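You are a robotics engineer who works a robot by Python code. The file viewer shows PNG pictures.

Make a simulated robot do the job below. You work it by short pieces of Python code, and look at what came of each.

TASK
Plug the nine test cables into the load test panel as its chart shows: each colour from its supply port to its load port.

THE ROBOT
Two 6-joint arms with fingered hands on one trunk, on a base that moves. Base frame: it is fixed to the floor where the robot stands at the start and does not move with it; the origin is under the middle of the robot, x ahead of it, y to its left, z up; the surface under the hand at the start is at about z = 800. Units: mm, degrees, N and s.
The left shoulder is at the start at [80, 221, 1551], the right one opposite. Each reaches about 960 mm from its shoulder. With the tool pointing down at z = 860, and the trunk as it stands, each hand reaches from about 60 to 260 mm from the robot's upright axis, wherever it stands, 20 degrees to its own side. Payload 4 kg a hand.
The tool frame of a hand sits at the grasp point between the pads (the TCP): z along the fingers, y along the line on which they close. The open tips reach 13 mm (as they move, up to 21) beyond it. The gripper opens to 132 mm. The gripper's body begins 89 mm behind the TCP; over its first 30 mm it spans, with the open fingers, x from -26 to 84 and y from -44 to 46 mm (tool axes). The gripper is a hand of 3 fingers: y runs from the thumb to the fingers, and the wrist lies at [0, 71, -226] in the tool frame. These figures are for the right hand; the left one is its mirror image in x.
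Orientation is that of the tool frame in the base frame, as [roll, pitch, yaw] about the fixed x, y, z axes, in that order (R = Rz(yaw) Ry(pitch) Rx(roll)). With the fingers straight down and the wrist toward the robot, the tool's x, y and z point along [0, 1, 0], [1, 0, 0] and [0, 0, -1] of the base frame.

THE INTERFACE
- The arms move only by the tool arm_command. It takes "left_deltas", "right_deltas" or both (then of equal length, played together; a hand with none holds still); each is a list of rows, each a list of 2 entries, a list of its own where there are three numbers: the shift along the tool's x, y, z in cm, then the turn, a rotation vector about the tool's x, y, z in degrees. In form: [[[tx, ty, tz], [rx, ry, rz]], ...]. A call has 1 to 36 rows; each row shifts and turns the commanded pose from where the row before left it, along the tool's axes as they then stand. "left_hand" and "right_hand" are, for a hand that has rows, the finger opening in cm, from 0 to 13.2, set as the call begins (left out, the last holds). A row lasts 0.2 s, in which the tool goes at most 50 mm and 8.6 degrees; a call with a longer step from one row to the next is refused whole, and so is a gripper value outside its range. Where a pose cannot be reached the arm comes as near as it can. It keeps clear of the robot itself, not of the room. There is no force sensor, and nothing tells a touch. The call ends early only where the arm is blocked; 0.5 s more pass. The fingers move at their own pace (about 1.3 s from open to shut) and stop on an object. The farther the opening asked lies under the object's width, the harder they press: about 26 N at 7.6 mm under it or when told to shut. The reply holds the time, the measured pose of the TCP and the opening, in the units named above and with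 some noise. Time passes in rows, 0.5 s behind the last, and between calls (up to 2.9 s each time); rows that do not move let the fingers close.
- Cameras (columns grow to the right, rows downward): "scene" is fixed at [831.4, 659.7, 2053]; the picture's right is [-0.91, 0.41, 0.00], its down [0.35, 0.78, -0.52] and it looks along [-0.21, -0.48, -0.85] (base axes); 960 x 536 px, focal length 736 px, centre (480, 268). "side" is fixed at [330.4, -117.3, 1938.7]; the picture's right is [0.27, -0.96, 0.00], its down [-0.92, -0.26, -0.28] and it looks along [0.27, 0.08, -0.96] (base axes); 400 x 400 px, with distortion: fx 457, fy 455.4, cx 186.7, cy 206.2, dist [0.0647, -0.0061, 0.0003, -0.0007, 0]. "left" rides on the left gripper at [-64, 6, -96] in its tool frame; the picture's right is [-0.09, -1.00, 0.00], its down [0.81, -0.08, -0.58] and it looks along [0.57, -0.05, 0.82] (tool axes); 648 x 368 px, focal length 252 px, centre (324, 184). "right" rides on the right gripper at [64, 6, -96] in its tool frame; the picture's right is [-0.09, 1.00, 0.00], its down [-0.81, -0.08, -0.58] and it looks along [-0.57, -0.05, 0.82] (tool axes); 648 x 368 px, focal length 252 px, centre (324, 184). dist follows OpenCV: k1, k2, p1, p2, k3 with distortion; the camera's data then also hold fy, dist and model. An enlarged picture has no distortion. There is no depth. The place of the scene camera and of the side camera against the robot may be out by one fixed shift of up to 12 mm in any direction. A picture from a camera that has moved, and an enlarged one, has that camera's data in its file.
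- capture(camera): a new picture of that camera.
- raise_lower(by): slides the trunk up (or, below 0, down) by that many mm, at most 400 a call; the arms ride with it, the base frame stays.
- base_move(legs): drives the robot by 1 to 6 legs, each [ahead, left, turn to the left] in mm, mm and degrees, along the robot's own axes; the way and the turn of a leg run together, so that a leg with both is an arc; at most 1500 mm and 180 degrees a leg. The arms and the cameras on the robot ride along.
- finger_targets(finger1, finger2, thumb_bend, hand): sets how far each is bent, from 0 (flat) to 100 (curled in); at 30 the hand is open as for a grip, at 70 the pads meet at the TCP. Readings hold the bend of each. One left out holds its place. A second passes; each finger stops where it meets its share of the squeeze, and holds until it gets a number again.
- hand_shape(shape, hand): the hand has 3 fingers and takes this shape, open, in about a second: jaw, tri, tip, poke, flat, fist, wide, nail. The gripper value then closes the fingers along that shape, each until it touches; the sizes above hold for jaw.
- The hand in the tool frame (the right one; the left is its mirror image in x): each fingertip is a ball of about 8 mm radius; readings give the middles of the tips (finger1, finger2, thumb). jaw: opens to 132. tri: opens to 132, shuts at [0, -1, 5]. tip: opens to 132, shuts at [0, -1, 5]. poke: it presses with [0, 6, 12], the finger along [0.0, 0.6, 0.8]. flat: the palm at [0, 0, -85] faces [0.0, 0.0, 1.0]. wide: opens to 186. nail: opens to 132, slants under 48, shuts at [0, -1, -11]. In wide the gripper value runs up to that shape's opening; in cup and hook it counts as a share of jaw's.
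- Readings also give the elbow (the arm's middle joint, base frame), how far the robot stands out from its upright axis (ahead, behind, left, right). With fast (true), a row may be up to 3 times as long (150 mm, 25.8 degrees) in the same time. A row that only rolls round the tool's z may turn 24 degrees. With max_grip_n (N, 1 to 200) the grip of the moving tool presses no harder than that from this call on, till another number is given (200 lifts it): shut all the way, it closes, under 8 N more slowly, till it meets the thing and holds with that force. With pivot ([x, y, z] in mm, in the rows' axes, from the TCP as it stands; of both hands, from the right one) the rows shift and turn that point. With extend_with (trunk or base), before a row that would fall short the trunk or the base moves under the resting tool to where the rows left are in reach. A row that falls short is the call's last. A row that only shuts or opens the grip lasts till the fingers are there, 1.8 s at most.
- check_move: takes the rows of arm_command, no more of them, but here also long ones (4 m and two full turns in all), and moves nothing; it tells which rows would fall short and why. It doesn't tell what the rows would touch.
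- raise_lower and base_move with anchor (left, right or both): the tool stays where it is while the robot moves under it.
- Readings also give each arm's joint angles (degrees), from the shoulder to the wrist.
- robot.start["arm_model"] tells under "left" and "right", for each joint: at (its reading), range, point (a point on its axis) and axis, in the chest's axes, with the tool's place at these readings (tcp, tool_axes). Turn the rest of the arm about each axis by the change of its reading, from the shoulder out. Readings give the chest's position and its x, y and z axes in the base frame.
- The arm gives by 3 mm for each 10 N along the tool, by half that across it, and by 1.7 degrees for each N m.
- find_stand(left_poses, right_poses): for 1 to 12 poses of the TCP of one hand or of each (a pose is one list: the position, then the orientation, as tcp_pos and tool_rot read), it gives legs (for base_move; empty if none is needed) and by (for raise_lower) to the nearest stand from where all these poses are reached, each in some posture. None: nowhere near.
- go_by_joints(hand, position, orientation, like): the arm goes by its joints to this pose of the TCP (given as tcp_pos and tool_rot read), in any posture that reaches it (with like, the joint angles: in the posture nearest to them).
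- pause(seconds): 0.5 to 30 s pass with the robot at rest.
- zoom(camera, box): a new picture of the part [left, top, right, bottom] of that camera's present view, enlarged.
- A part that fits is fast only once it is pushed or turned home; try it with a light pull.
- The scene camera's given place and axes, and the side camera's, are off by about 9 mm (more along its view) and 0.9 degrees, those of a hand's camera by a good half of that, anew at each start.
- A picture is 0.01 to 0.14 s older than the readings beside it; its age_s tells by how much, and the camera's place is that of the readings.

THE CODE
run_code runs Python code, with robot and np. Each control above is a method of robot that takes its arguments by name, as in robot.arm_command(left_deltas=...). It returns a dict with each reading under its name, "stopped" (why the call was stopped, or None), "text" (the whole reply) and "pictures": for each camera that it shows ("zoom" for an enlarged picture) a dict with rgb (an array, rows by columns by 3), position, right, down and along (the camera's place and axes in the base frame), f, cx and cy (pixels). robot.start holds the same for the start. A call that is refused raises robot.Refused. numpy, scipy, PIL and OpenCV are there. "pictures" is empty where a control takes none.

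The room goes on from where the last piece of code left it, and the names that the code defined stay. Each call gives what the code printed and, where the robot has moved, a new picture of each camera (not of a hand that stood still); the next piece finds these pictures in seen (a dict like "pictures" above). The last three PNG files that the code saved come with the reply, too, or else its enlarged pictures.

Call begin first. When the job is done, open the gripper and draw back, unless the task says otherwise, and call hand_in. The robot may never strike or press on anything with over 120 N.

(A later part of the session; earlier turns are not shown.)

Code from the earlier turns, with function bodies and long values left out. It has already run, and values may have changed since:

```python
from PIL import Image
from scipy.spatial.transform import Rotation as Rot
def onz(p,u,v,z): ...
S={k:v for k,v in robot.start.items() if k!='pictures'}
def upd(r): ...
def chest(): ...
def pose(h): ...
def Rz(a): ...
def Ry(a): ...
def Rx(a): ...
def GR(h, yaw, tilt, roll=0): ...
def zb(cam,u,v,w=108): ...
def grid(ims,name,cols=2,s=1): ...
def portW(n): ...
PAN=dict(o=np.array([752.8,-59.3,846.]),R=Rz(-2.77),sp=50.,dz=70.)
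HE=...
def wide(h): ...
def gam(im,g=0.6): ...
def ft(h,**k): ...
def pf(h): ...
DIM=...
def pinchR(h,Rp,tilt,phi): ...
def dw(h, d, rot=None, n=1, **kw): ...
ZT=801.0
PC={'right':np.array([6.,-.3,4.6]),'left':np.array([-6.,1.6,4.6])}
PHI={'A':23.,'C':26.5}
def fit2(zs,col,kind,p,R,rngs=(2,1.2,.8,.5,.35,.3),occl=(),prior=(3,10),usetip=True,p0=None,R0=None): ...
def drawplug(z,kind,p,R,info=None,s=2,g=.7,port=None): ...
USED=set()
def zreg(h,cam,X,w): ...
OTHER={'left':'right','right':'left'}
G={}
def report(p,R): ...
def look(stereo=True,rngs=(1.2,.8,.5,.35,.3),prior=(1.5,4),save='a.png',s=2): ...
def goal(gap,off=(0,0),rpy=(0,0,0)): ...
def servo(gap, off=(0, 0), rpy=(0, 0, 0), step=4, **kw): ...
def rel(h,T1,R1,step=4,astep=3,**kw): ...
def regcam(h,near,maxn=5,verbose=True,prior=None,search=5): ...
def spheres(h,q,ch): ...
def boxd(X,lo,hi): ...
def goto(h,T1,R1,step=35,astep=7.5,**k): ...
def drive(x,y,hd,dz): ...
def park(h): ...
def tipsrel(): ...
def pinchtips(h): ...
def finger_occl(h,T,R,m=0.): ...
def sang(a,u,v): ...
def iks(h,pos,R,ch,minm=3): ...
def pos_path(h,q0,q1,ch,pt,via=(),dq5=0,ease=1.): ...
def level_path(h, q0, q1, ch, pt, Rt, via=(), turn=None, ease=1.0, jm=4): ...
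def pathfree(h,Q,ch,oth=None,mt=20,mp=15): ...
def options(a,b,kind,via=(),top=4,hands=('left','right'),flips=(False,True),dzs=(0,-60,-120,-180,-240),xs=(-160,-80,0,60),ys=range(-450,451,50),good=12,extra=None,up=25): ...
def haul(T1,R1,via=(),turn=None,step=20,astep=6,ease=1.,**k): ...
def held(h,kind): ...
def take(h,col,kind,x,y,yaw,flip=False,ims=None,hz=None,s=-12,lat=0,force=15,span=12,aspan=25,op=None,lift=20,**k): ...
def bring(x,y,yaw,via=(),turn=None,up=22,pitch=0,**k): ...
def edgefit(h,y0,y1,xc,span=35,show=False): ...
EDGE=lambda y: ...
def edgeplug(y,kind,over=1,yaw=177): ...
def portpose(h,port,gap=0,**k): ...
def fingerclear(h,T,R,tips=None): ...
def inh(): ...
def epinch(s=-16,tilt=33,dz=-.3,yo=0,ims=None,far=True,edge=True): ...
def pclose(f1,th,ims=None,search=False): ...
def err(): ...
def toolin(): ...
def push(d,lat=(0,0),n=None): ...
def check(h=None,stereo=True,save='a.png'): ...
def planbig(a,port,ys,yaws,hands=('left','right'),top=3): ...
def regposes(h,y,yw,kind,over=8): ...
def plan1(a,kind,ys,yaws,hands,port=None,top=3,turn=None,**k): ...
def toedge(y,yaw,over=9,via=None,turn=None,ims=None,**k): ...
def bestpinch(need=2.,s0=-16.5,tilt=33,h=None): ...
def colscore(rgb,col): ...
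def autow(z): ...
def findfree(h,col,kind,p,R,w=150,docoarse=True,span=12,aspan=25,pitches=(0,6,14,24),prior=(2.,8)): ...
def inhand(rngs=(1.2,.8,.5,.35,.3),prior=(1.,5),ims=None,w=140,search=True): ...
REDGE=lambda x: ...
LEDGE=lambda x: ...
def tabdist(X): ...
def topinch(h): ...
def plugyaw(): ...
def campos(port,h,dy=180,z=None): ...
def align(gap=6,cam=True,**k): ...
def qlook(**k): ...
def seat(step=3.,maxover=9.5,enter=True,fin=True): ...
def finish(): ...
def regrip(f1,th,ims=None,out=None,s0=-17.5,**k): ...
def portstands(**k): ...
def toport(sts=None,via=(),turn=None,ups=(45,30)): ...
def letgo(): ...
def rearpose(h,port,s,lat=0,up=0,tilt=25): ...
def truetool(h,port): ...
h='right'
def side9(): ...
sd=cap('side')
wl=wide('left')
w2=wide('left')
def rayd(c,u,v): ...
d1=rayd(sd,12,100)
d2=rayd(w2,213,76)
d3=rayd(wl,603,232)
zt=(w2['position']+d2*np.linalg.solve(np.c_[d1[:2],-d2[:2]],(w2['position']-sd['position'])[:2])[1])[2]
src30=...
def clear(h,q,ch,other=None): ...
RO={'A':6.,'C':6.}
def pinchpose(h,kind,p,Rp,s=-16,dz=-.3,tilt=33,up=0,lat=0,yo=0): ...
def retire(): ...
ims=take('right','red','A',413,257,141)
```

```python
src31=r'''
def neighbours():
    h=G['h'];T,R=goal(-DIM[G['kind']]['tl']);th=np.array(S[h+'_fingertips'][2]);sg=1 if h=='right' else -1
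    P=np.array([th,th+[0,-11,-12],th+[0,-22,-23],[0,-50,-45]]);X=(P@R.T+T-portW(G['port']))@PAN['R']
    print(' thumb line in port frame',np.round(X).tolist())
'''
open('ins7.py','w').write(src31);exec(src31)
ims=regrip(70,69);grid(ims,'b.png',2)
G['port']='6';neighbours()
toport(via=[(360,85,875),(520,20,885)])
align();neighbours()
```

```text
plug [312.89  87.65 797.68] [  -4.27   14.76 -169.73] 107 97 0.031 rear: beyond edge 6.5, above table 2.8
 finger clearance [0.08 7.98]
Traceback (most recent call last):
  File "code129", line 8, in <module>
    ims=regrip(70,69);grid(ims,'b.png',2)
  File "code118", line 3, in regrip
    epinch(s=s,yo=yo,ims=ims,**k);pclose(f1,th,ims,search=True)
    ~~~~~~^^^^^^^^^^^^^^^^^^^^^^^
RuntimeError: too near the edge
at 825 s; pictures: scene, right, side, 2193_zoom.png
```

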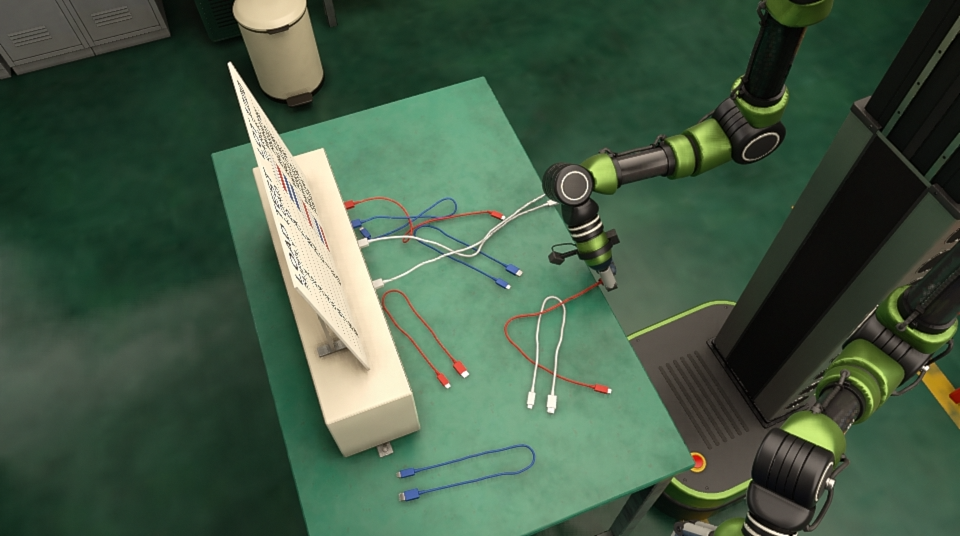

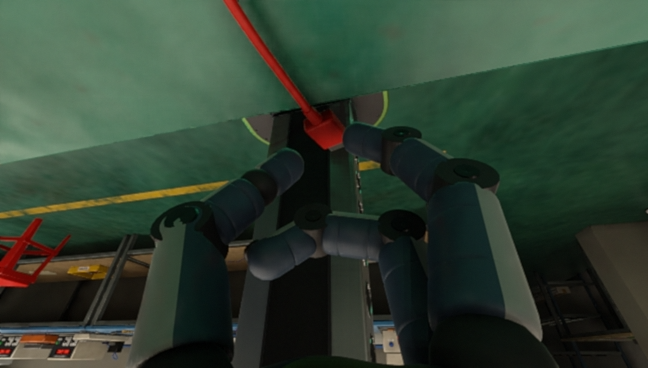

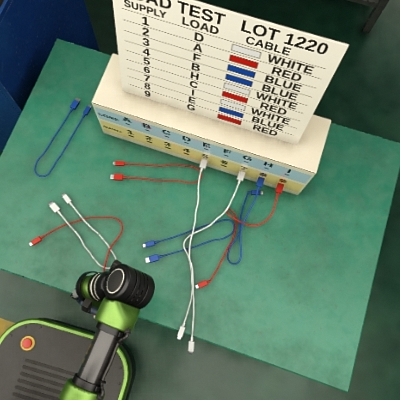

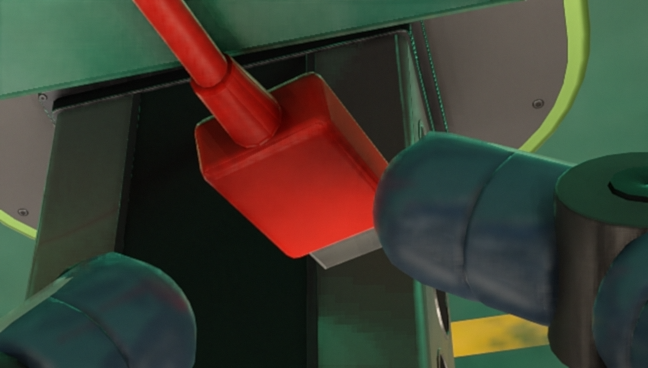

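```python
src32=r'''
def regrip(f1,th,ims=None,out=None,s0=-17.5,hover=True,**k):
    h=G['h'];ims=[] if ims is None else ims
    if hover:
        topinch(h);s,yo,c=bestpinch(s0=s0,need=3);T,R=pinchpose(h,G['kind'],G['p'],G['R'],s=s,yo=yo);goto(h,T+[-2,0,18],R,mt=15)
    im=findfree(h,G['col'],G['kind'],G['p'],G['R'],docoarse=False,w=140)
    if G['inf']['inl']<50: grid([im],'a.png',1);raise RuntimeError('poor fit')
    s,yo,c=bestpinch(s0=s0);print(' pinch at',s,yo,c)
    epinch(s=s,yo=yo,ims=ims,far=False,**k);pclose(f1,th,ims,search=True)
    out=np.array([-1,0,0.]) if out is None else np.array(out,float)
    dw(h,out*3+[0,0,14],n=3);dw(h,-out*3+[0,0,30],n=3);inhand(ims=ims);pf(h)
    if G['inf']['inl']<30: grid(ims,'b.png',2);raise RuntimeError('grip unclear')
    return ims
'''
open('ins8.py','w').write(src32);exec(src32)
ims=regrip(70,69,hover=False);grid(ims,'b.png',2)
G['port']='6';neighbours()
toport(via=[(360,85,875),(520,20,885)])
align();neighbours()
```

```text
plug [312.91  87.64 797.71] [  -4.02   14.8  -169.78] 107 98 0.03 rear: beyond edge 6.4, above table 2.8
 pinch at -17.5 -8 2.7
 finger clearance [2.37 6.3 ]
 plug [312.85  88.57 796.37] [   0.06   14.73 -169.53] 120 79 0.042 rear: beyond edge 6.6, above table 1.5
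 err [ 0.93 -1.12 -0.54]
 tips in plug frame [-13.45  19.76  -3.23] [-22.49 -18.32   3.22] [64.0, 100.0, 64.0]
[68.0, 100.0, 70.0] [[12.1, 9.9, 7.0], [-11.8, -22.1, -44.9], [-0.2, -10.2, 4.1]] 7.7 fingers
 fit 51 49 0.024 shift in hand [-1.21 -1.87 -0.37] [-15.72  -0.16  -6.9 ] hand tilt 33
 tips in plug frame [-15.67  11.7    0.03] [-17.72 -11.96   0.11] [68.0, 100.0, 70.0]
 fit 59 46 0.024 shift in hand [ 0.16 -1.26 -0.03] [-2.65  1.11 -1.43] hand tilt 34
 tips in plug frame [-17.72  11.57   1.21] [-18.69 -11.57  -0.17] [69.0, 100.0, 68.0]
[69.0, 100.0, 68.0] [[12.3, 8.8, 5.3], [-11.8, -22.1, -44.9], [0.1, -10.8, 3.0]] 7.7 fingers
 thumb line in port frame [[-19.0, -12.0, -0.0], [-30.0, -22.0, 5.0], [-41.0, -32.0, 10.0], [-62.0, -49.0, 23.0]]
 to stand (np.float64(1.0), np.float64(254.0), np.float64(-0.0), np.float64(-120.0))
 fit 53 51 0.028 shift in hand [ 0.01 -0.38  0.27] [ 0.22 -2.65 -2.01] hand tilt 31
 tips in plug frame [-18.08  11.33   1.72] [-18.3  -11.84   0.46] [69.0, 100.0, 68.0]
[69.0, 100.0, 68.0] [[12.3, 8.8, 5.3], [-11.8, -22.1, -44.9], [0.1, -10.8, 3.0]] 7.6 fingers
  reg right EG4HD [ 0.54  0.34 -0.14 -0.04 -0.01 -0.04] res 0.7
  reg left 6FE4D [-0.16  0.03  0.31 -0.1  -0.04  0.02] res 1.0
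 fit 127 106 0.045 sd [0.06 0.05 0.04 0.33 0.3  0.38] shift in hand [ 1.46 -0.41 -0.81] [0.35 0.37 0.32]
 tip rel. port (in,left,up) [-38.04  -1.72   3.15] rpy [ 0.56 -2.06 -1.76]
  reg right EG44' [ 0.18  0.32  0.07  0.01 -0.03 -0.02] res 0.5
  reg left 66'FE4 [-0.13 -0.01  0.39 -0.09 -0.02  0.01] res 0.9
 fit 133 101 0.059 sd [0.08 0.06 0.05 0.4  0.24 0.41] shift in hand [-0.27  0.15  0.21] [ 0.4   1.06 -0.96]
 tip rel. port (in,left,up) [-12.3    0.22   0.61] rpy [ 0.36  1.09 -0.97]
  reg right EG44' [ 0.12  0.51 -0.22 -0.05 -0.02 -0.06] res 1.1
  reg left 66'FEG [-0.21 -0.05  0.44 -0.07 -0.04  0.03] res 0.7
 fit 132 96 0.046 sd [0.08 0.05 0.05 0.42 0.32 0.46] shift in hand [ 0.15 -0.11  0.04] [0.01 0.69 0.21]
 tip rel. port (in,left,up) [-6.4   0.02  0.19] rpy [-0.04  0.57  0.32]
 thumb line in port frame [[-20.0, -12.0, 0.0], [-30.0, -22.0, 6.0], [-41.0, -33.0, 11.0], [-61.0, -51.0, 25.0]]
at 847 s; pictures: scene, right, left, side, b.png, a.png
```

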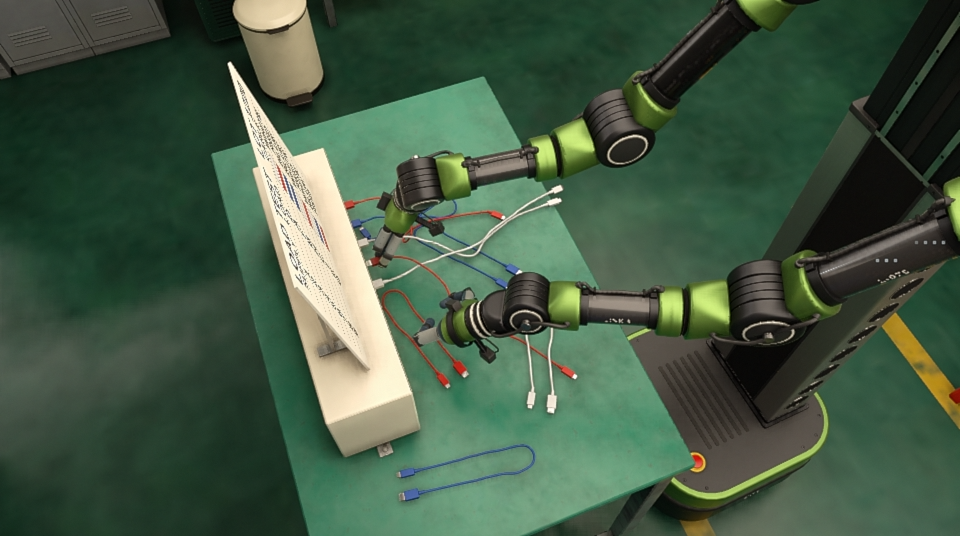

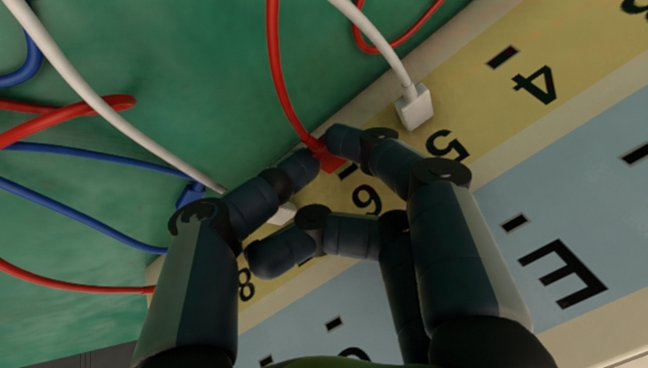

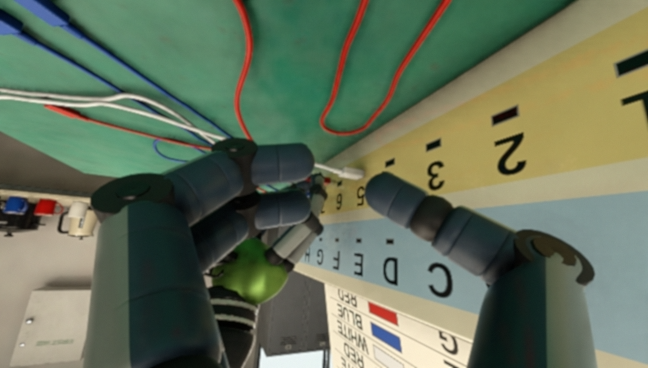

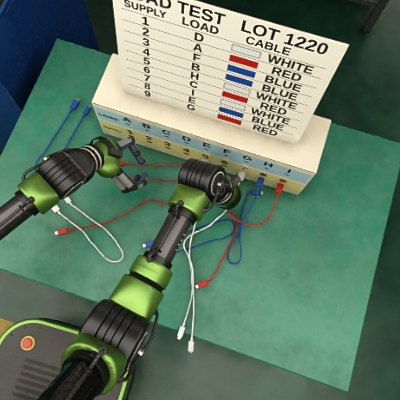

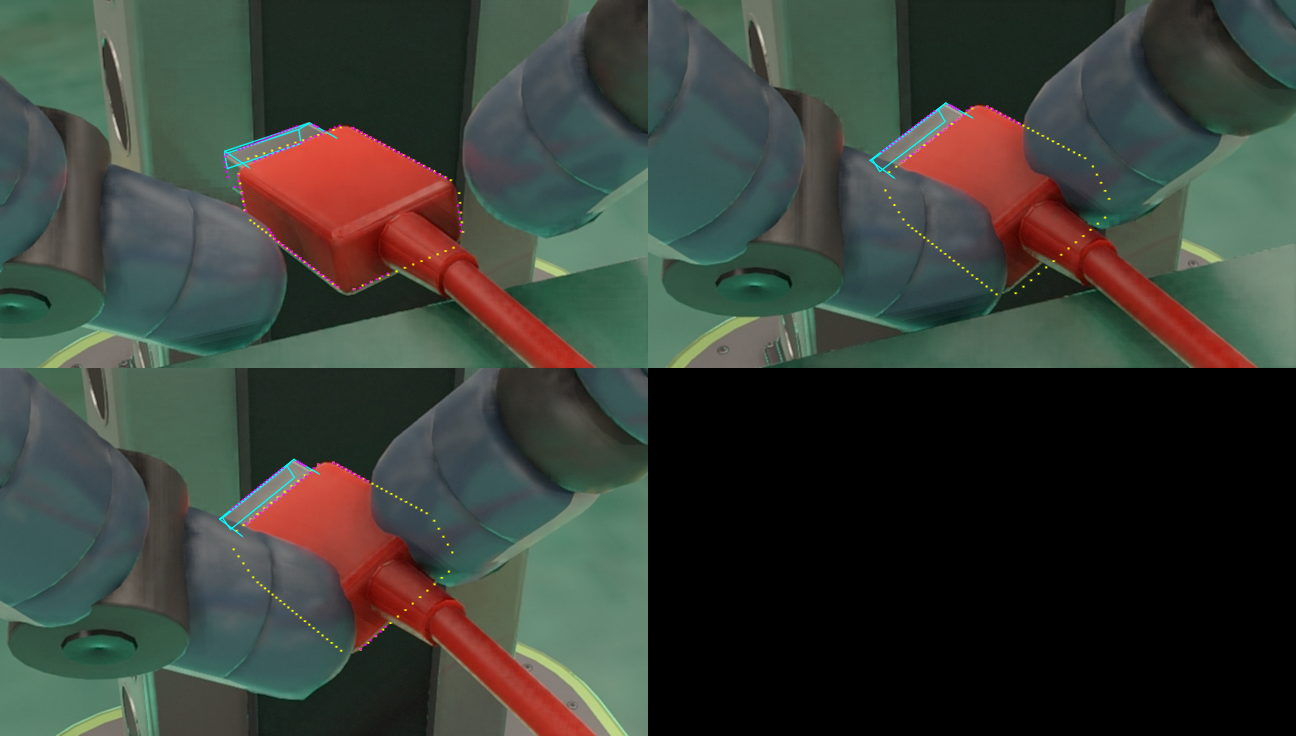

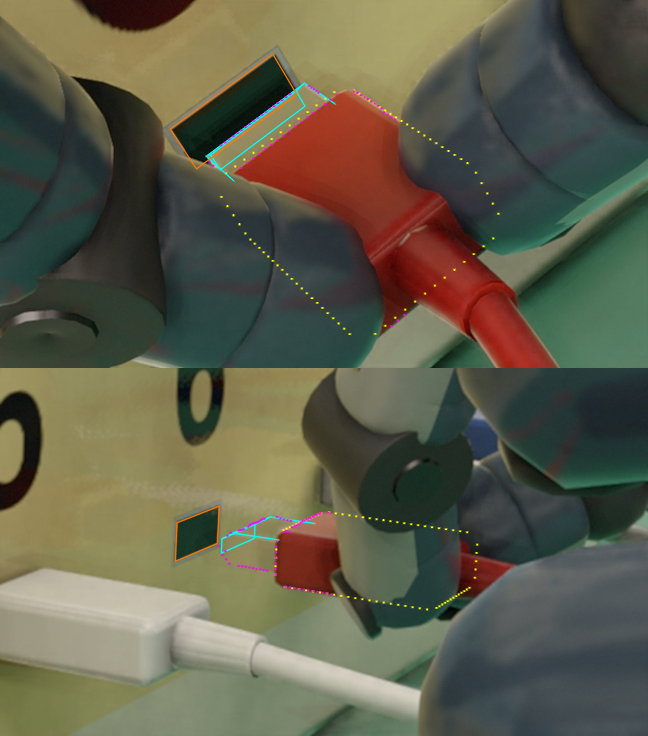

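```python
seat();pf(h)
```

```text
mouth [0.75 0.21 0.21] [ 1.11 -0.89  0.29]
 cum 3.0 over 0.8 tool [ 2.18 -0.21  0.46] tip [ 2.27 -0.25 -0.13] rpy [1.01 0.78 0.1 ] inl 53
 cum 6.0 over 2.0 tool [ 3.99 -0.07 -0.35] tip [ 3.53 -0.31 -0.21] rpy [ 0.93 -1.08  0.55] inl 51
 cum 9.0 over 3.7 tool [ 5.26  0.13 -0.31] tip [ 4.35 -0.25 -0.2 ] rpy [ 1.63 -1.45  0.97] inl 51
 cum 12.0 over -1.1 tool [13.08 -0.89  0.49] tip [12.15  0.39  0.06] rpy [ 1.54 -1.76  2.06] inl 5
 cum 14.0 over -1.1 tool [15.08  1.38  0.55] tip [13.69  1.1   0.86] rpy [0.97 1.37 1.44] inl 0
 free fit 192 156 0.049
 tip rel. port (in,left,up) [ 4.82 -0.13 -0.03] rpy [ 2.8   1.14 -4.64]
[62.0, 100.0, 62.0] [[12.7, 20.7, 4.4], [-11.8, -22.1, -44.9], [0.5, -21.9, 4.3]] 29.9 fingers
at 859 s; pictures: scene, right, side, a.png
```

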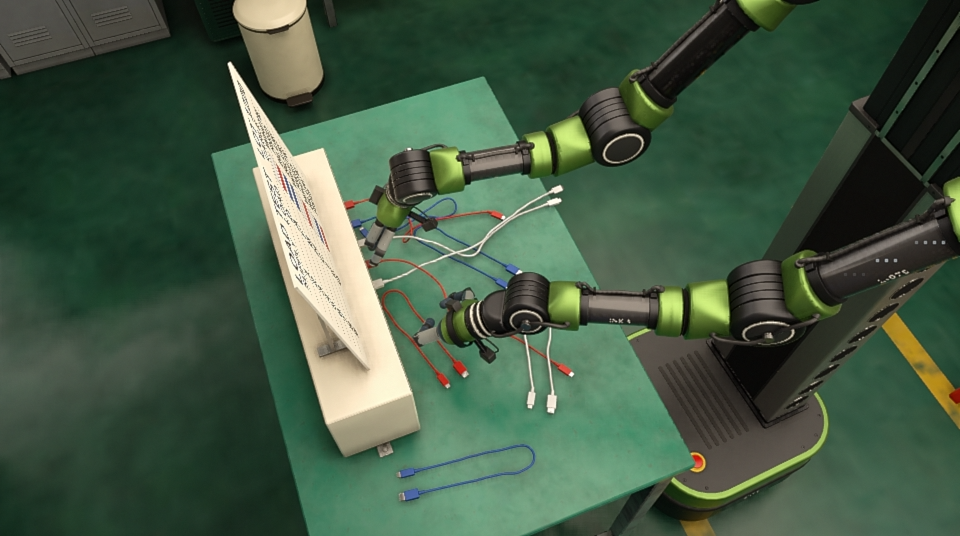

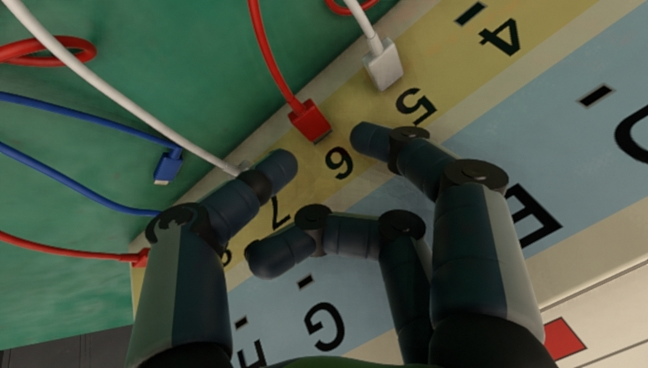

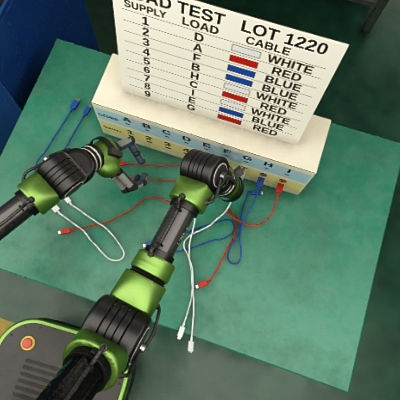

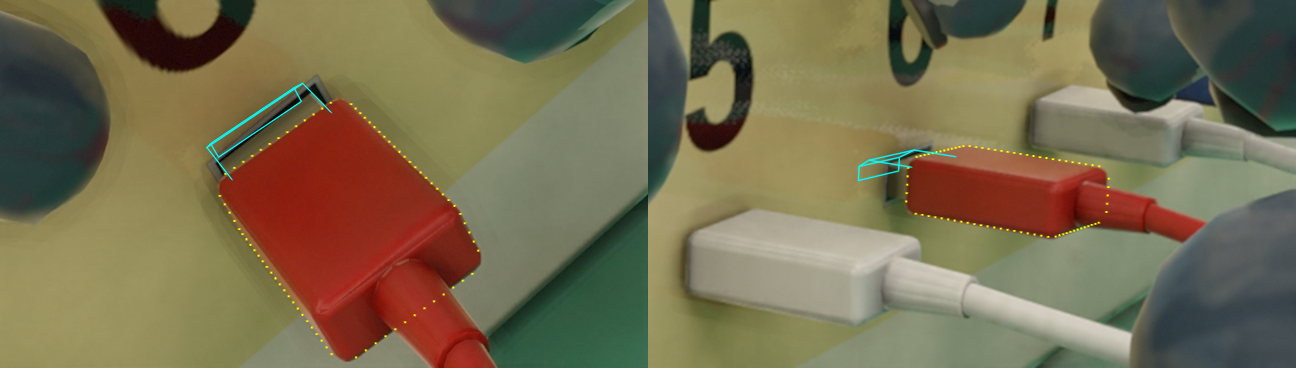

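```python
src33=r'''
def rearpush(h=None,over=6.,save='a.png'):
    h=h or G['h'];G['h']=h;n,kind=G['port'],G['kind'];e,a=err();gap=max(0,DIM[kind]['tl']+.3-e[0]);s0=-36.-gap
    c=(G['p']+G['R']@[-35,0,0]-portW(n))@PAN['R'];b=70 if kind=='A' else 71
    ft(h,finger1=65,thumb_bend=66)
    goto(h,*rearpose(h,n,s0,c[1],c[2]+22),mp=10);truetool(h,n);rel(h,*rearpose(h,n,s0,c[1],c[2]),step=6);ft(h,finger1=b,thumb_bend=b)
    def tips():
        truetool(h,n);t=np.array([(G['T']+G['RT']@t-portW(n))@PAN['R'] for t in pinchtips(h)]);return t.mean(0)
    def side(): o=OTHER[h];return drawplug(zreg(o,regcam(o,portW(n),verbose=False),portW(n)-PAN['R'][:,0]*14,60),kind,portW(n)+PAN['R'][:,0]*.3,PAN['R'],None,s=1)
    t=tips();print(' tips',t);cmd=t[0];end=-29.6 if kind=='A' else -30.3;ims=[side()]
    push(3.5,(-t[1],-t[2]+.3),n=4);cmd+=3.5
    for k in range(8):
        t=tips();ov=cmd-t[0];print(' tips',t,'over %.1f'%ov)
        if (t[0]>end-.9 and ov>over-1) or ov>9 or t[0]>end+2.5: break
        d=3. if cmd<end+over-3.5 else 1.6;push(d);cmd+=d
    ims.append(side());push(-ov-3.5,n=4);ft(h,finger1=63,thumb_bend=66);dw(h,[0,0,32],n=4)
    G['p'],G['R']=portW(n)+PAN['R'][:,0]*.2,PAN['R'].copy();ims+=check(save=None)
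    if save: grid(ims,save,2)
'''
open('ins9.py','w').write(src33);exec(src33)
rearpush()
```

```text
tips [-40.64   3.83  -0.44]
 tips [-37.56   0.06   1.16] over 0.4
 tips [-35.93  -0.43   1.32] over 1.8
 tips [-35.5   -1.87   1.53] over 4.4
 tips [-29.52  -1.29   2.  ] over 1.4
 tips [-29.1   -1.64   0.72] over 4.0
 tips [-28.47  -2.64   0.59] over 4.9
 tips [-28.11  -2.59   0.49] over 6.2
 free fit 102 77 0.039
 tip rel. port (in,left,up) [9.63 0.56 0.3 ] rpy [ 0.3  -3.58  3.82]
at 874 s; pictures: scene, right, side, a.png
```

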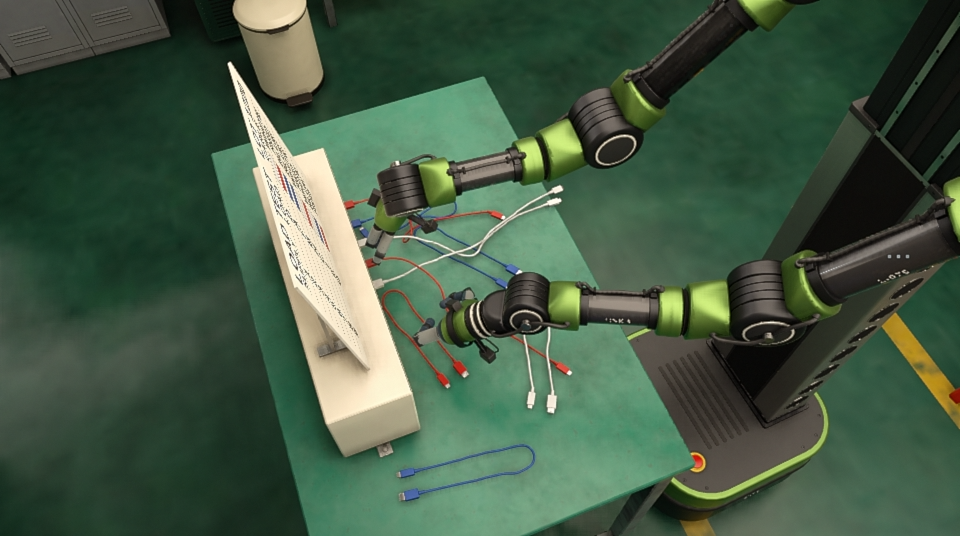

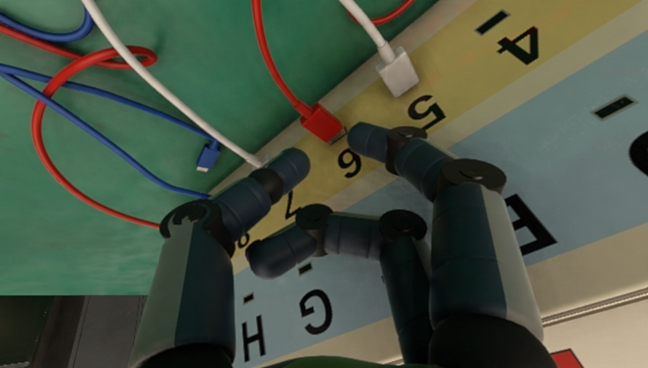

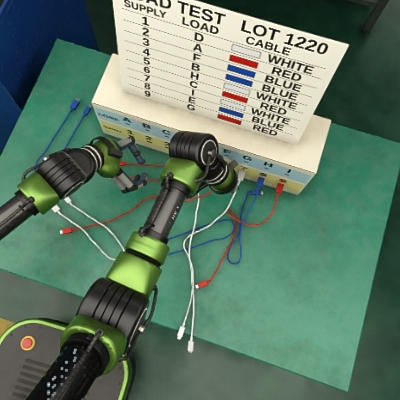

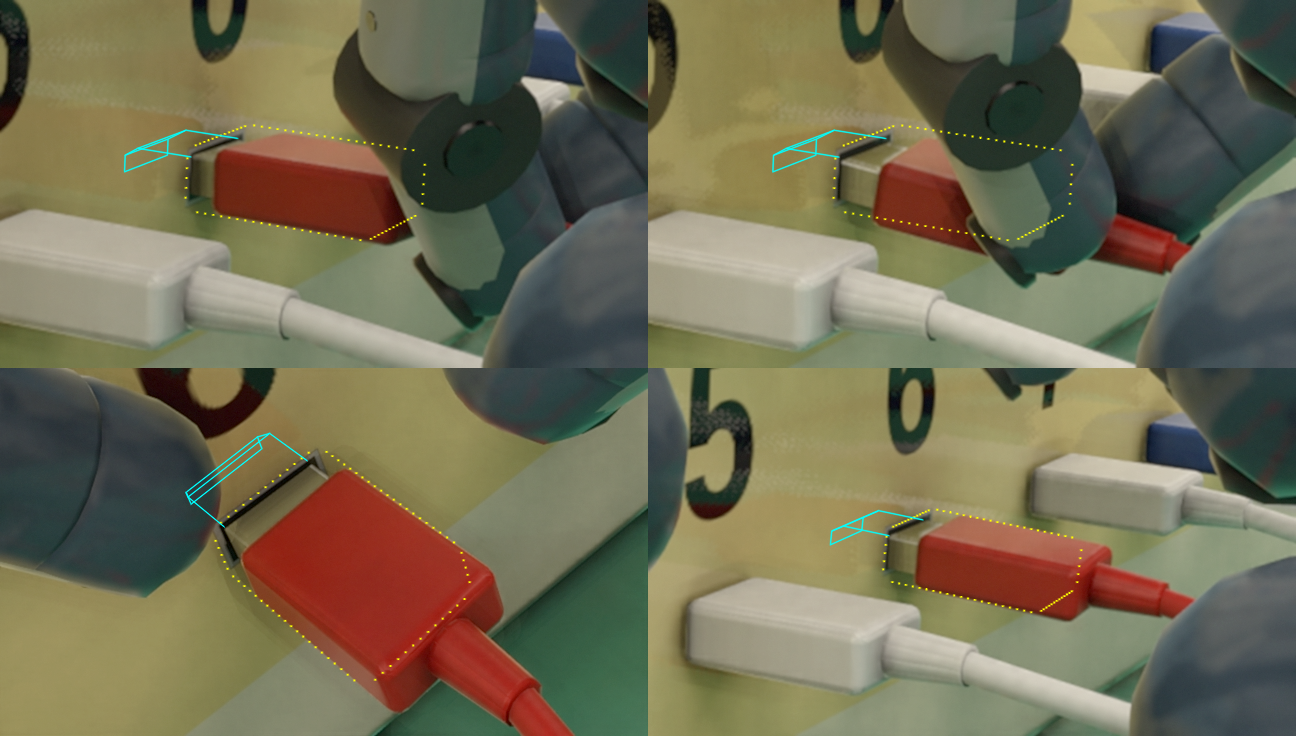

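```python
src34=r'''
def check(h=None,stereo=True,save='a.png',depths=(0,2,4,6.5)):
    h=h or G['h'];n=G['port'];near=portW(n);zs=[];best=None;tl=DIM[G['kind']]['tl']
    for k in([h,OTHER[h]] if stereo else [h]):
        cam=regcam(k,near,verbose=False);zs.append(zreg(k,cam,near-PAN['R'][:,0]*13,116 if k==h else 72))
    for d in depths:
        for pt in((0,) if d<1 else (0,-8)):
            R=PAN['R']@Ry(pt);p=near+PAN['R'][:,0]*.2-R[:,0]*d
            r=fit2(zs,G['col'],G['kind'],p,R,rngs=(2,1.2,.8,.5,.35,.3),occl=finger_occl(h,*zs[0]['T']),prior=(2,5),usetip=False)
            if best is None or r[2]['inl']>best[2]['inl']: best=r
    p,R,inf=best;G.update(p=p,R=R,T=zs[0]['T'][0],RT=zs[0]['T'][1],inf=inf);print(' port',n,'free fit',inf['n'],inf['inl'],inf['rms'],end='');report(p,R)
    ims=[drawplug(z,G['kind'],p,R,None,s=1) for z in zs]
    if save: grid(ims,save,2)
    return ims
'''
open('ins10.py','w').write(src34);exec(src34)
USED.discard('6');check(save=None)
ft(h,finger1=64,thumb_bend=64)
T,R=pinchpose(h,'A',G['p'],G['R'],s=-17.5);rel(h,T+[0,0,16],R,step=8,astep=4)
ims=epinch(s=-17.5,far=False,edge=False)
pclose(68,68,ims)
dw(h,-G['R'][:,0]*18+[0,0,3],n=5);inhand(ims=ims);pf(h)
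grid(ims,'a.png',2)
```

```text
port 6 free fit 201 152 0.056 tip rel. port (in,left,up) [ 4.79  0.23 -0.02] rpy [ 0.29 -3.58  3.71]
 finger clearance [32.52 34.66]
 plug [ 745.89 -109.32  844.9 ] [-1.39 -3.34  0.72] 71 66 0.045 rear: beyond edge 0.0, above table 42.5
 err [-0.03  0.25 -0.78]
 plug [ 745.55 -109.07  844.24] [-1.56 -3.45  0.67] 73 65 0.046 rear: beyond edge 0.0, above table 41.8
 err [-0.09 -0.07  0.02]
 tips in plug frame [-16.18  19.38  -1.73] [-19.24 -19.89   0.99] [64.0, 100.0, 65.0]
[67.0, 100.0, 68.0] [[11.8, 13.0, 5.9], [-11.8, -22.1, -44.9], [-0.5, -13.6, 3.9]] 13.6 fingers
 fit 44 40 0.027 shift in hand [-0.09 -0.35  0.11] [ 0.59  0.85 -2.42] hand tilt 34
 tips in plug frame [-16.9   14.13  -3.12] [-16.82 -14.86   1.64] [67.0, 100.0, 68.0]
 fit 55 52 0.021 shift in hand [0.9  1.01 0.88] [-5.88  2.41 -0.49] hand tilt 37
 tips in plug frame [-18.32  10.9   -4.13] [-16.99 -12.33  -0.58] [68.0, 100.0, 68.0]
[68.0, 100.0, 68.0] [[11.7, 10.4, 6.1], [-11.8, -22.1, -44.9], [-0.1, -9.8, 3.5]] 8.9 fingers
at 880 s; pictures: scene, right, side, a.png
```

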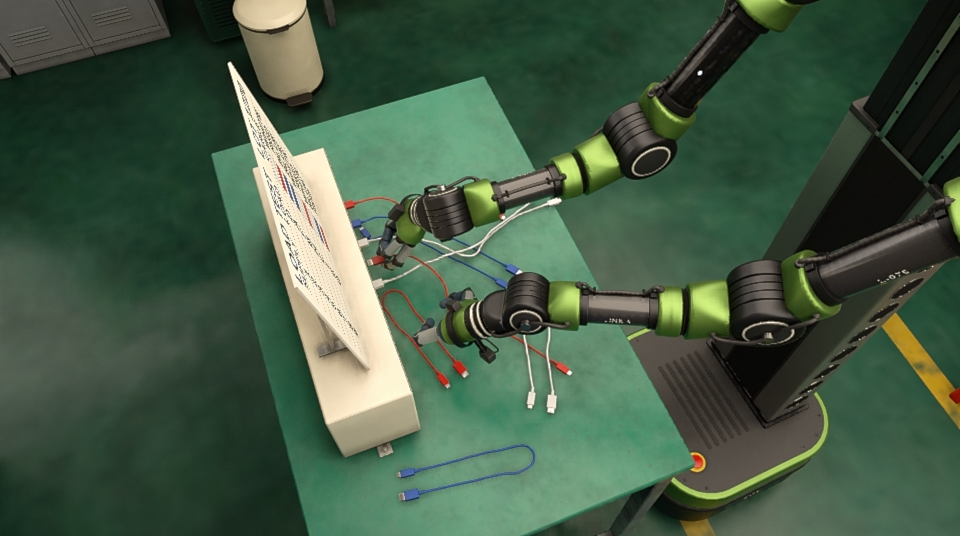

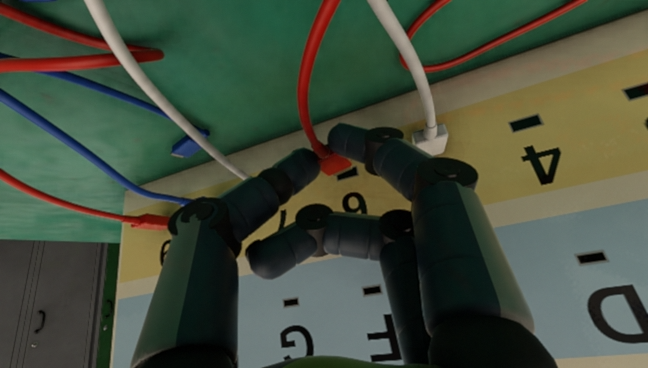

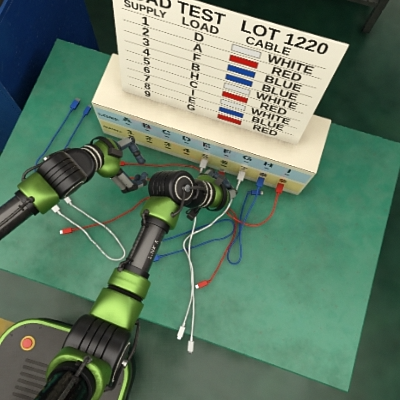

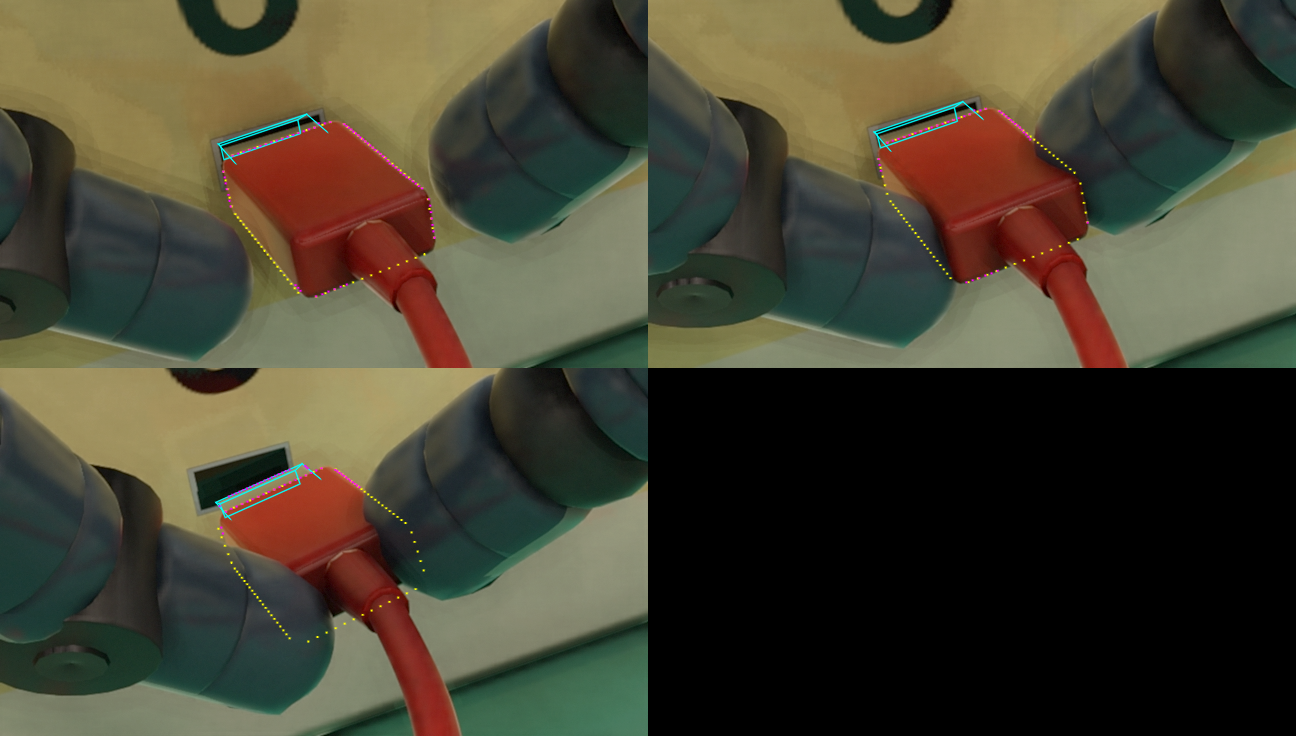

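```python
look(save=None,rngs=(2,1.2,.8,.5,.35,.3));tipsrel()
ims=[]
ft(h,finger1=73,thumb_bend=68);pf(h);upd(robot.pause(seconds=2));pf(h)
inhand(ims=ims,search=True);look(s=1,rngs=(2,1.2,.8,.5,.35,.3));tipsrel();neighbours()
```

```text
reg right G4D4' [ 1.45  0.6   0.89 -0.1  -0.01  0.01] res 1.8
  reg left 66'FEG [0.73 0.05 0.55 0.03 0.02 0.04] res 0.9
 fit 136 106 0.038 sd [0.07 0.06 0.04 0.38 0.29 0.41] shift in hand [ 3.24 -0.77 -1.33] [-0.1   0.56  0.21]
 tip rel. port (in,left,up) [-9.11 -0.33  0.58] rpy [-7.99  0.41  2.26]
 tips in plug frame [-21.49  11.76  -3.  ] [-20.28 -11.48   0.53] [68.0, 100.0, 68.0]
[71.0, 100.0, 67.0] [[11.5, 6.9, 3.0], [-11.8, -22.1, -44.9], [-0.3, -12.5, 3.9]] 8.5 fingers
[69.0, 100.0, 70.0] [[11.8, 11.4, 3.8], [-11.8, -22.1, -44.9], [-0.3, -10.4, 4.8]] 8.2 fingers
 fit 60 54 0.023 shift in hand [0.53 3.55 0.3 ] [ 5.54 -1.02  8.5 ] hand tilt 36
 tips in plug frame [-21.63  12.3   -1.91] [-22.14 -12.49   0.9 ] [69.0, 100.0, 70.0]
  reg right G4D4' [ 1.34  0.69  1.   -0.1   0.01  0.01] res 1.7
  reg left 66'FE4 [ 0.76  0.17  0.41 -0.    0.02  0.  ] res 1.0
 fit 145 108 0.044 sd [0.07 0.09 0.05 0.37 0.3  0.49] shift in hand [-0.51  0.25  0.22] [-0.25  0.75 -0.46]
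 tip rel. port (in,left,up) [-9.49  4.84  0.79] rpy [-2.69  0.87 10.28]
 tips in plug frame [-21.19  11.89  -2.35] [-21.53 -12.91   0.34] [69.0, 100.0, 70.0]
 thumb line in port frame [[-22.0, -13.0, 0.0], [-33.0, -21.0, 8.0], [-44.0, -29.0, 15.0], [-68.0, -41.0, 33.0]]
at 884 s; pictures: scene, side, a.png
```

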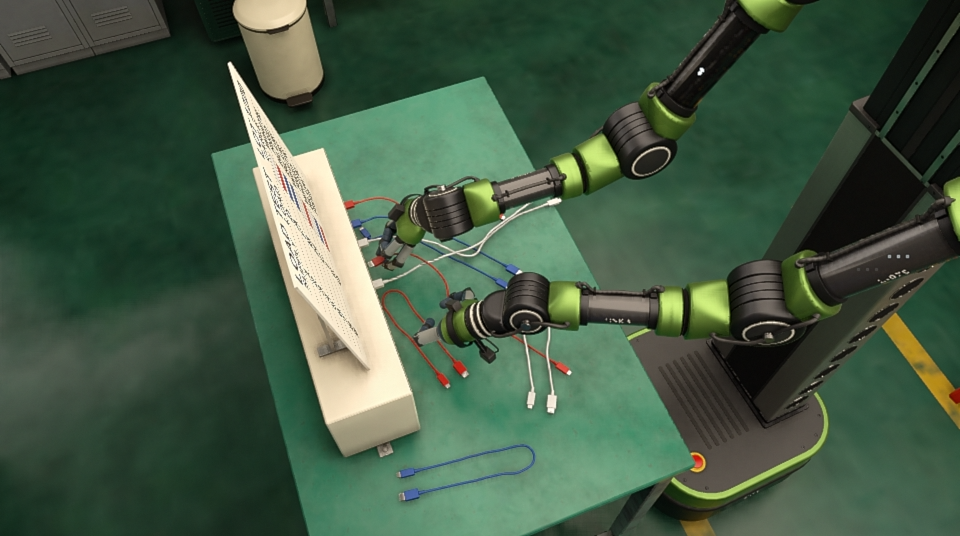

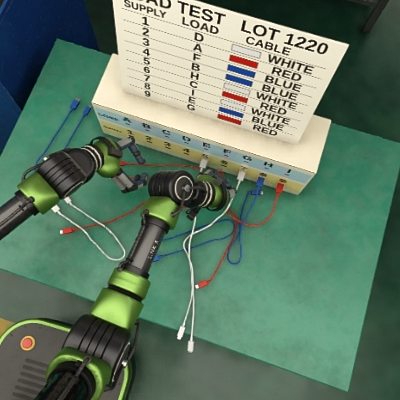

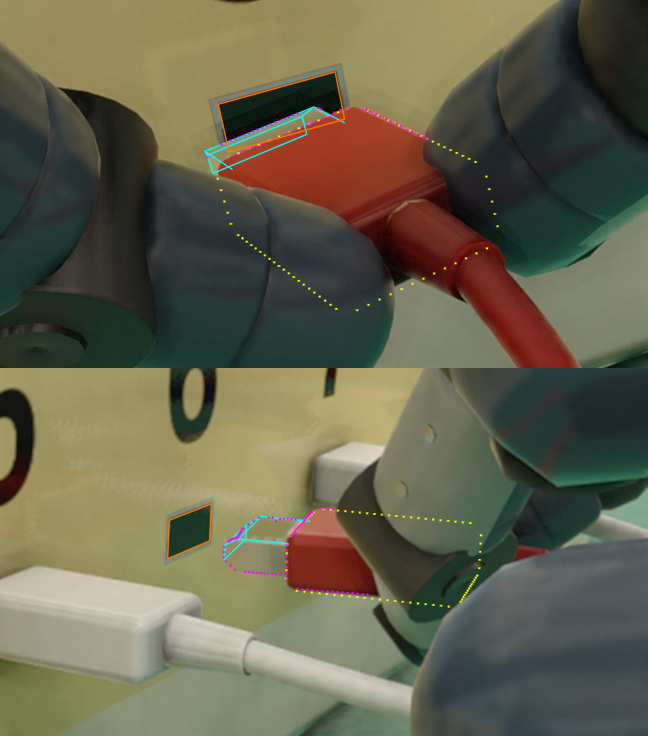

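```python
src35=r'''
def look(stereo=True,rngs=(1.2,.8,.5,.35,.3),prior=(1.5,4),save='a.png',s=1,slip=False):
    h=G['h'];near=portW(G['port']);cam=regcam(h,near,verbose=False);RT=cam[1]@HE[h][1].T;T=cam[0]-RT@HE[h][0]
    p=T+RT@G['pt'];R=RT@G['Rt'];zs=[zreg(h,cam,p+R@[-9,0,0],116)]
    if stereo:
        o=OTHER[h];zs.append(zreg(o,regcam(o,near,verbose=False),p+R@[-8,0,0],G.get('w2',72)))
    C=[(p,R)];best=None
    if slip: C+=[(G['p'],G['R']),((p+G['p'])/2,G['R'])]
    for p1,R1 in C:
        ins=(PAN['R'].T@(p1-near))[0]+DIM[G['kind']]['tl']>1.5
        r=fit2(zs,G['col'],G['kind'],p1,R1,rngs=rngs,occl=finger_occl(h,T,RT,m=-1.5),prior=prior,usetip=not ins)
        if best is None or r[2]['inl']>best[2]['inl']: best=r
    p,R,inf=best;pt,Rt=RT.T@(p-T),RT.T@R
    print(' fit',inf['n'],inf['inl'],inf['rms'],'shift in hand',G['Rt'].T@(pt-G['pt']),Rot.from_matrix(G['Rt'].T@Rt).as_rotvec(degrees=True),end=' \n')
    G.update(pt=pt,Rt=Rt,p=p,R=R,T=T,RT=RT,zs=zs,inf=inf);report(p,R)
    if save: grid([drawplug(z,G['kind'],p,R,inf,s=s,port=G['port']) for z in zs],save,2)
def tipS(): return np.array([G['Rt'].T@(t-G['pt']) for t in pinchtips(G['h'])])
def seat(step=3.,maxover=9.5,enter=True,fin=True,maxslip=3.5):
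    h,kind=G['h'],G['kind'];home=DIM[kind]['tl']+.2
    if enter:
        servo(-1.3,step=3);qlook(slip=True);e,a=err();print(' mouth',e,a)
        if e[0]<-.3 or np.abs(e[1:]).max()>.8 or np.abs(a).max()>3.5: print('check the mouth');return False
        G['t0']=toolin();G['cum']=0
    e0,m0=err()[0],toolin();ok=False
    for k in range(9):
        e,a=err();last=e[0]>home-.7;d=2. if last else step
        push(d);G['cum']+=d;n=qlook(rngs=(2,1.2,.8,.5,.35,.3),slip=True);e,a=err();mvd=toolin()-G['t0'];G['over']=G['cum']-mvd[0]
        print(' cum %.1f over %.1f'%(G['cum'],G['over']),'tip',e,'rpy',a,'inl',n,'pinch s %.1f'%tipS()[:,0].mean())
        slip=(toolin()-m0)[0]-(e[0]-e0[0])
        if last and e[0]>home-.6 and G['over']>2.5: ok=True;break
        if G['over']>maxover or (n>25 and np.abs(a).max()>6.5) or slip>maxslip or n<10: print('stop: look at it; slip %.1f'%slip);return False
    if fin and ok: finish()
    return ok
'''
open('ins11.py','w').write(src35);exec(src35)
servo(7,step=3);look(save=None);servo(4,step=3);look(save=None)
seat();pf(h)
```

```text
fit 126 105 0.044 shift in hand [-0.03  0.02 -0.01] [ 0.03 -0.31 -0.02] 
 tip rel. port (in,left,up) [-7.17 -0.11 -0.57] rpy [-0.32 -0.12 -0.05]
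 fit 118 93 0.049 shift in hand [ 0.16 -0.08 -0.05] [ 0.02 -0.18  0.22] 
 tip rel. port (in,left,up) [-3.62 -0.1   0.48] rpy [ 0.19 -0.28 -0.02]
 mouth [ 1.18 -0.15  0.18] [-0.3   0.94  0.38]
 cum 3.0 over 1.5 tip [ 1.92 -0.33  0.1 ] rpy [-0.72  0.49 -0.86] inl 58 pinch s -20.7
 cum 6.0 over 3.3 tip [ 2.43 -0.59 -0.03] rpy [-1.28  0.51 -2.54] inl 47 pinch s -20.0
 cum 9.0 over 4.7 tip [ 3.66 -0.37 -0.22] rpy [-1.07  1.23 -1.76] inl 45 pinch s -19.6
 cum 12.0 over 6.0 tip [ 4.61 -0.46  0.01] rpy [ 0.11  0.   -2.11] inl 48 pinch s -19.6
 cum 15.0 over 4.9 tip [ 8.92 -0.04  0.04] rpy [ 0.53 -0.23  0.83] inl 43 pinch s -19.9
 cum 17.0 over 1.4 tip [ 8.96 -0.48 -0.16] rpy [0.36 1.72 0.18] inl 38 pinch s -18.3
stop: look at it; slip 7.8
[73.0, 100.0, 63.0] [[12.0, 3.9, 1.3], [-11.8, -22.1, -44.9], [-0.3, -18.4, 3.0]] 9.7 fingers
at 892 s; pictures: scene, right, side, a.png
```

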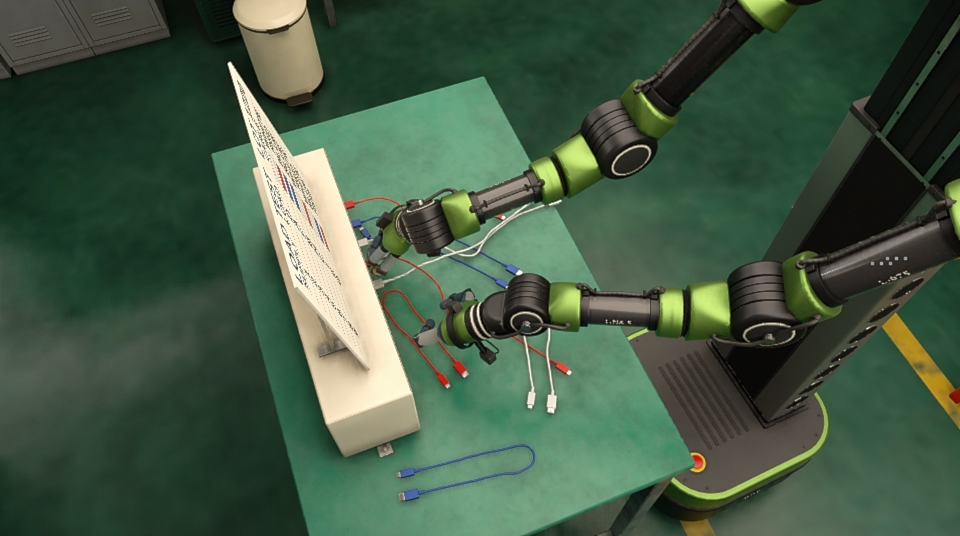

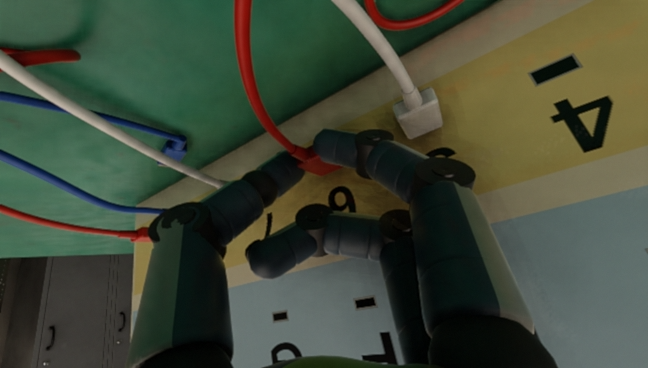

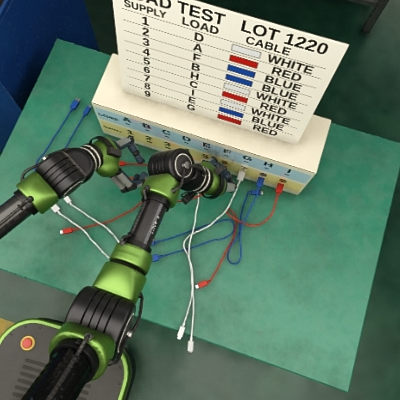

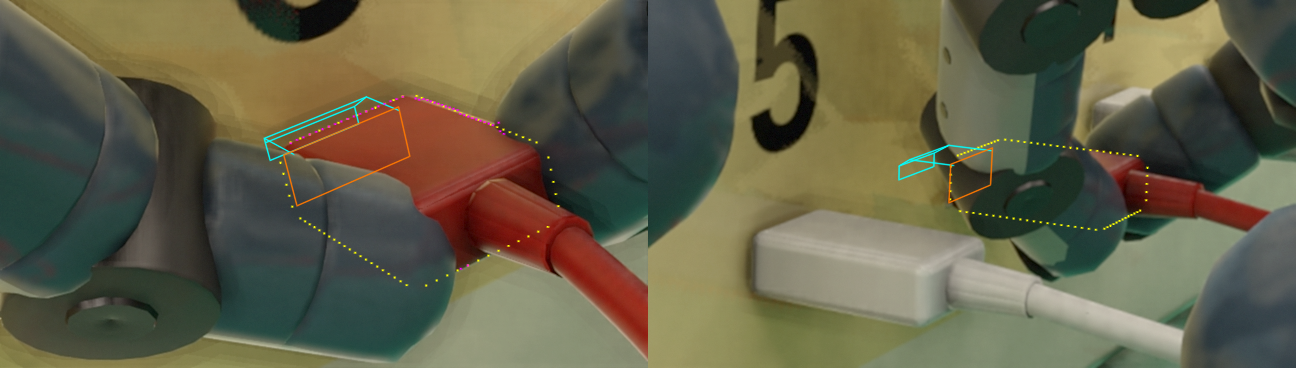

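```python
ft(h,finger1=69,thumb_bend=63);dw(h,PAN['R']@[-6,3,4],n=3);ft(h,finger1=65,thumb_bend=63);dw(h,PAN['R']@[-6,0,28],n=4)
COL={'1':'white','2':'red','3':'blue','4':'blue','5':'white','6':'red','7':'white','8':'blue','9':'red','A':'red','B':'blue','C':'red','D':'white','E':'blue','F':'blue','G':'red','H':'white','I':'white'}
def checkports(ns,**k):
    ims=[];keepG={k_:G[k_] for k_ in('port','col','kind')}
    for n in ns: G.update(port=n,col=COL[n],kind='A' if n.isdigit() else 'C');ims+=check(save=None,**k)
    grid(ims,'a.png',2 if len(ns)<3 else 2,s=1 if len(ns)<3 else .8)
USED.add('6');checkports('576')
```

```text
port 5 free fit 153 115 0.023 tip rel. port (in,left,up) [ 9.26 -0.16  0.09] rpy [-0.12 -0.19  0.06]
 port 7 free fit 142 130 0.033 tip rel. port (in,left,up) [9.12 0.7  0.3 ] rpy [-0.95 -0.22  0.2 ]
 port 6 free fit 191 152 0.051 tip rel. port (in,left,up) [ 7.58  0.57 -0.06] rpy [2.1  3.93 4.71]
at 896 s; pictures: scene, right, side, a.png
```

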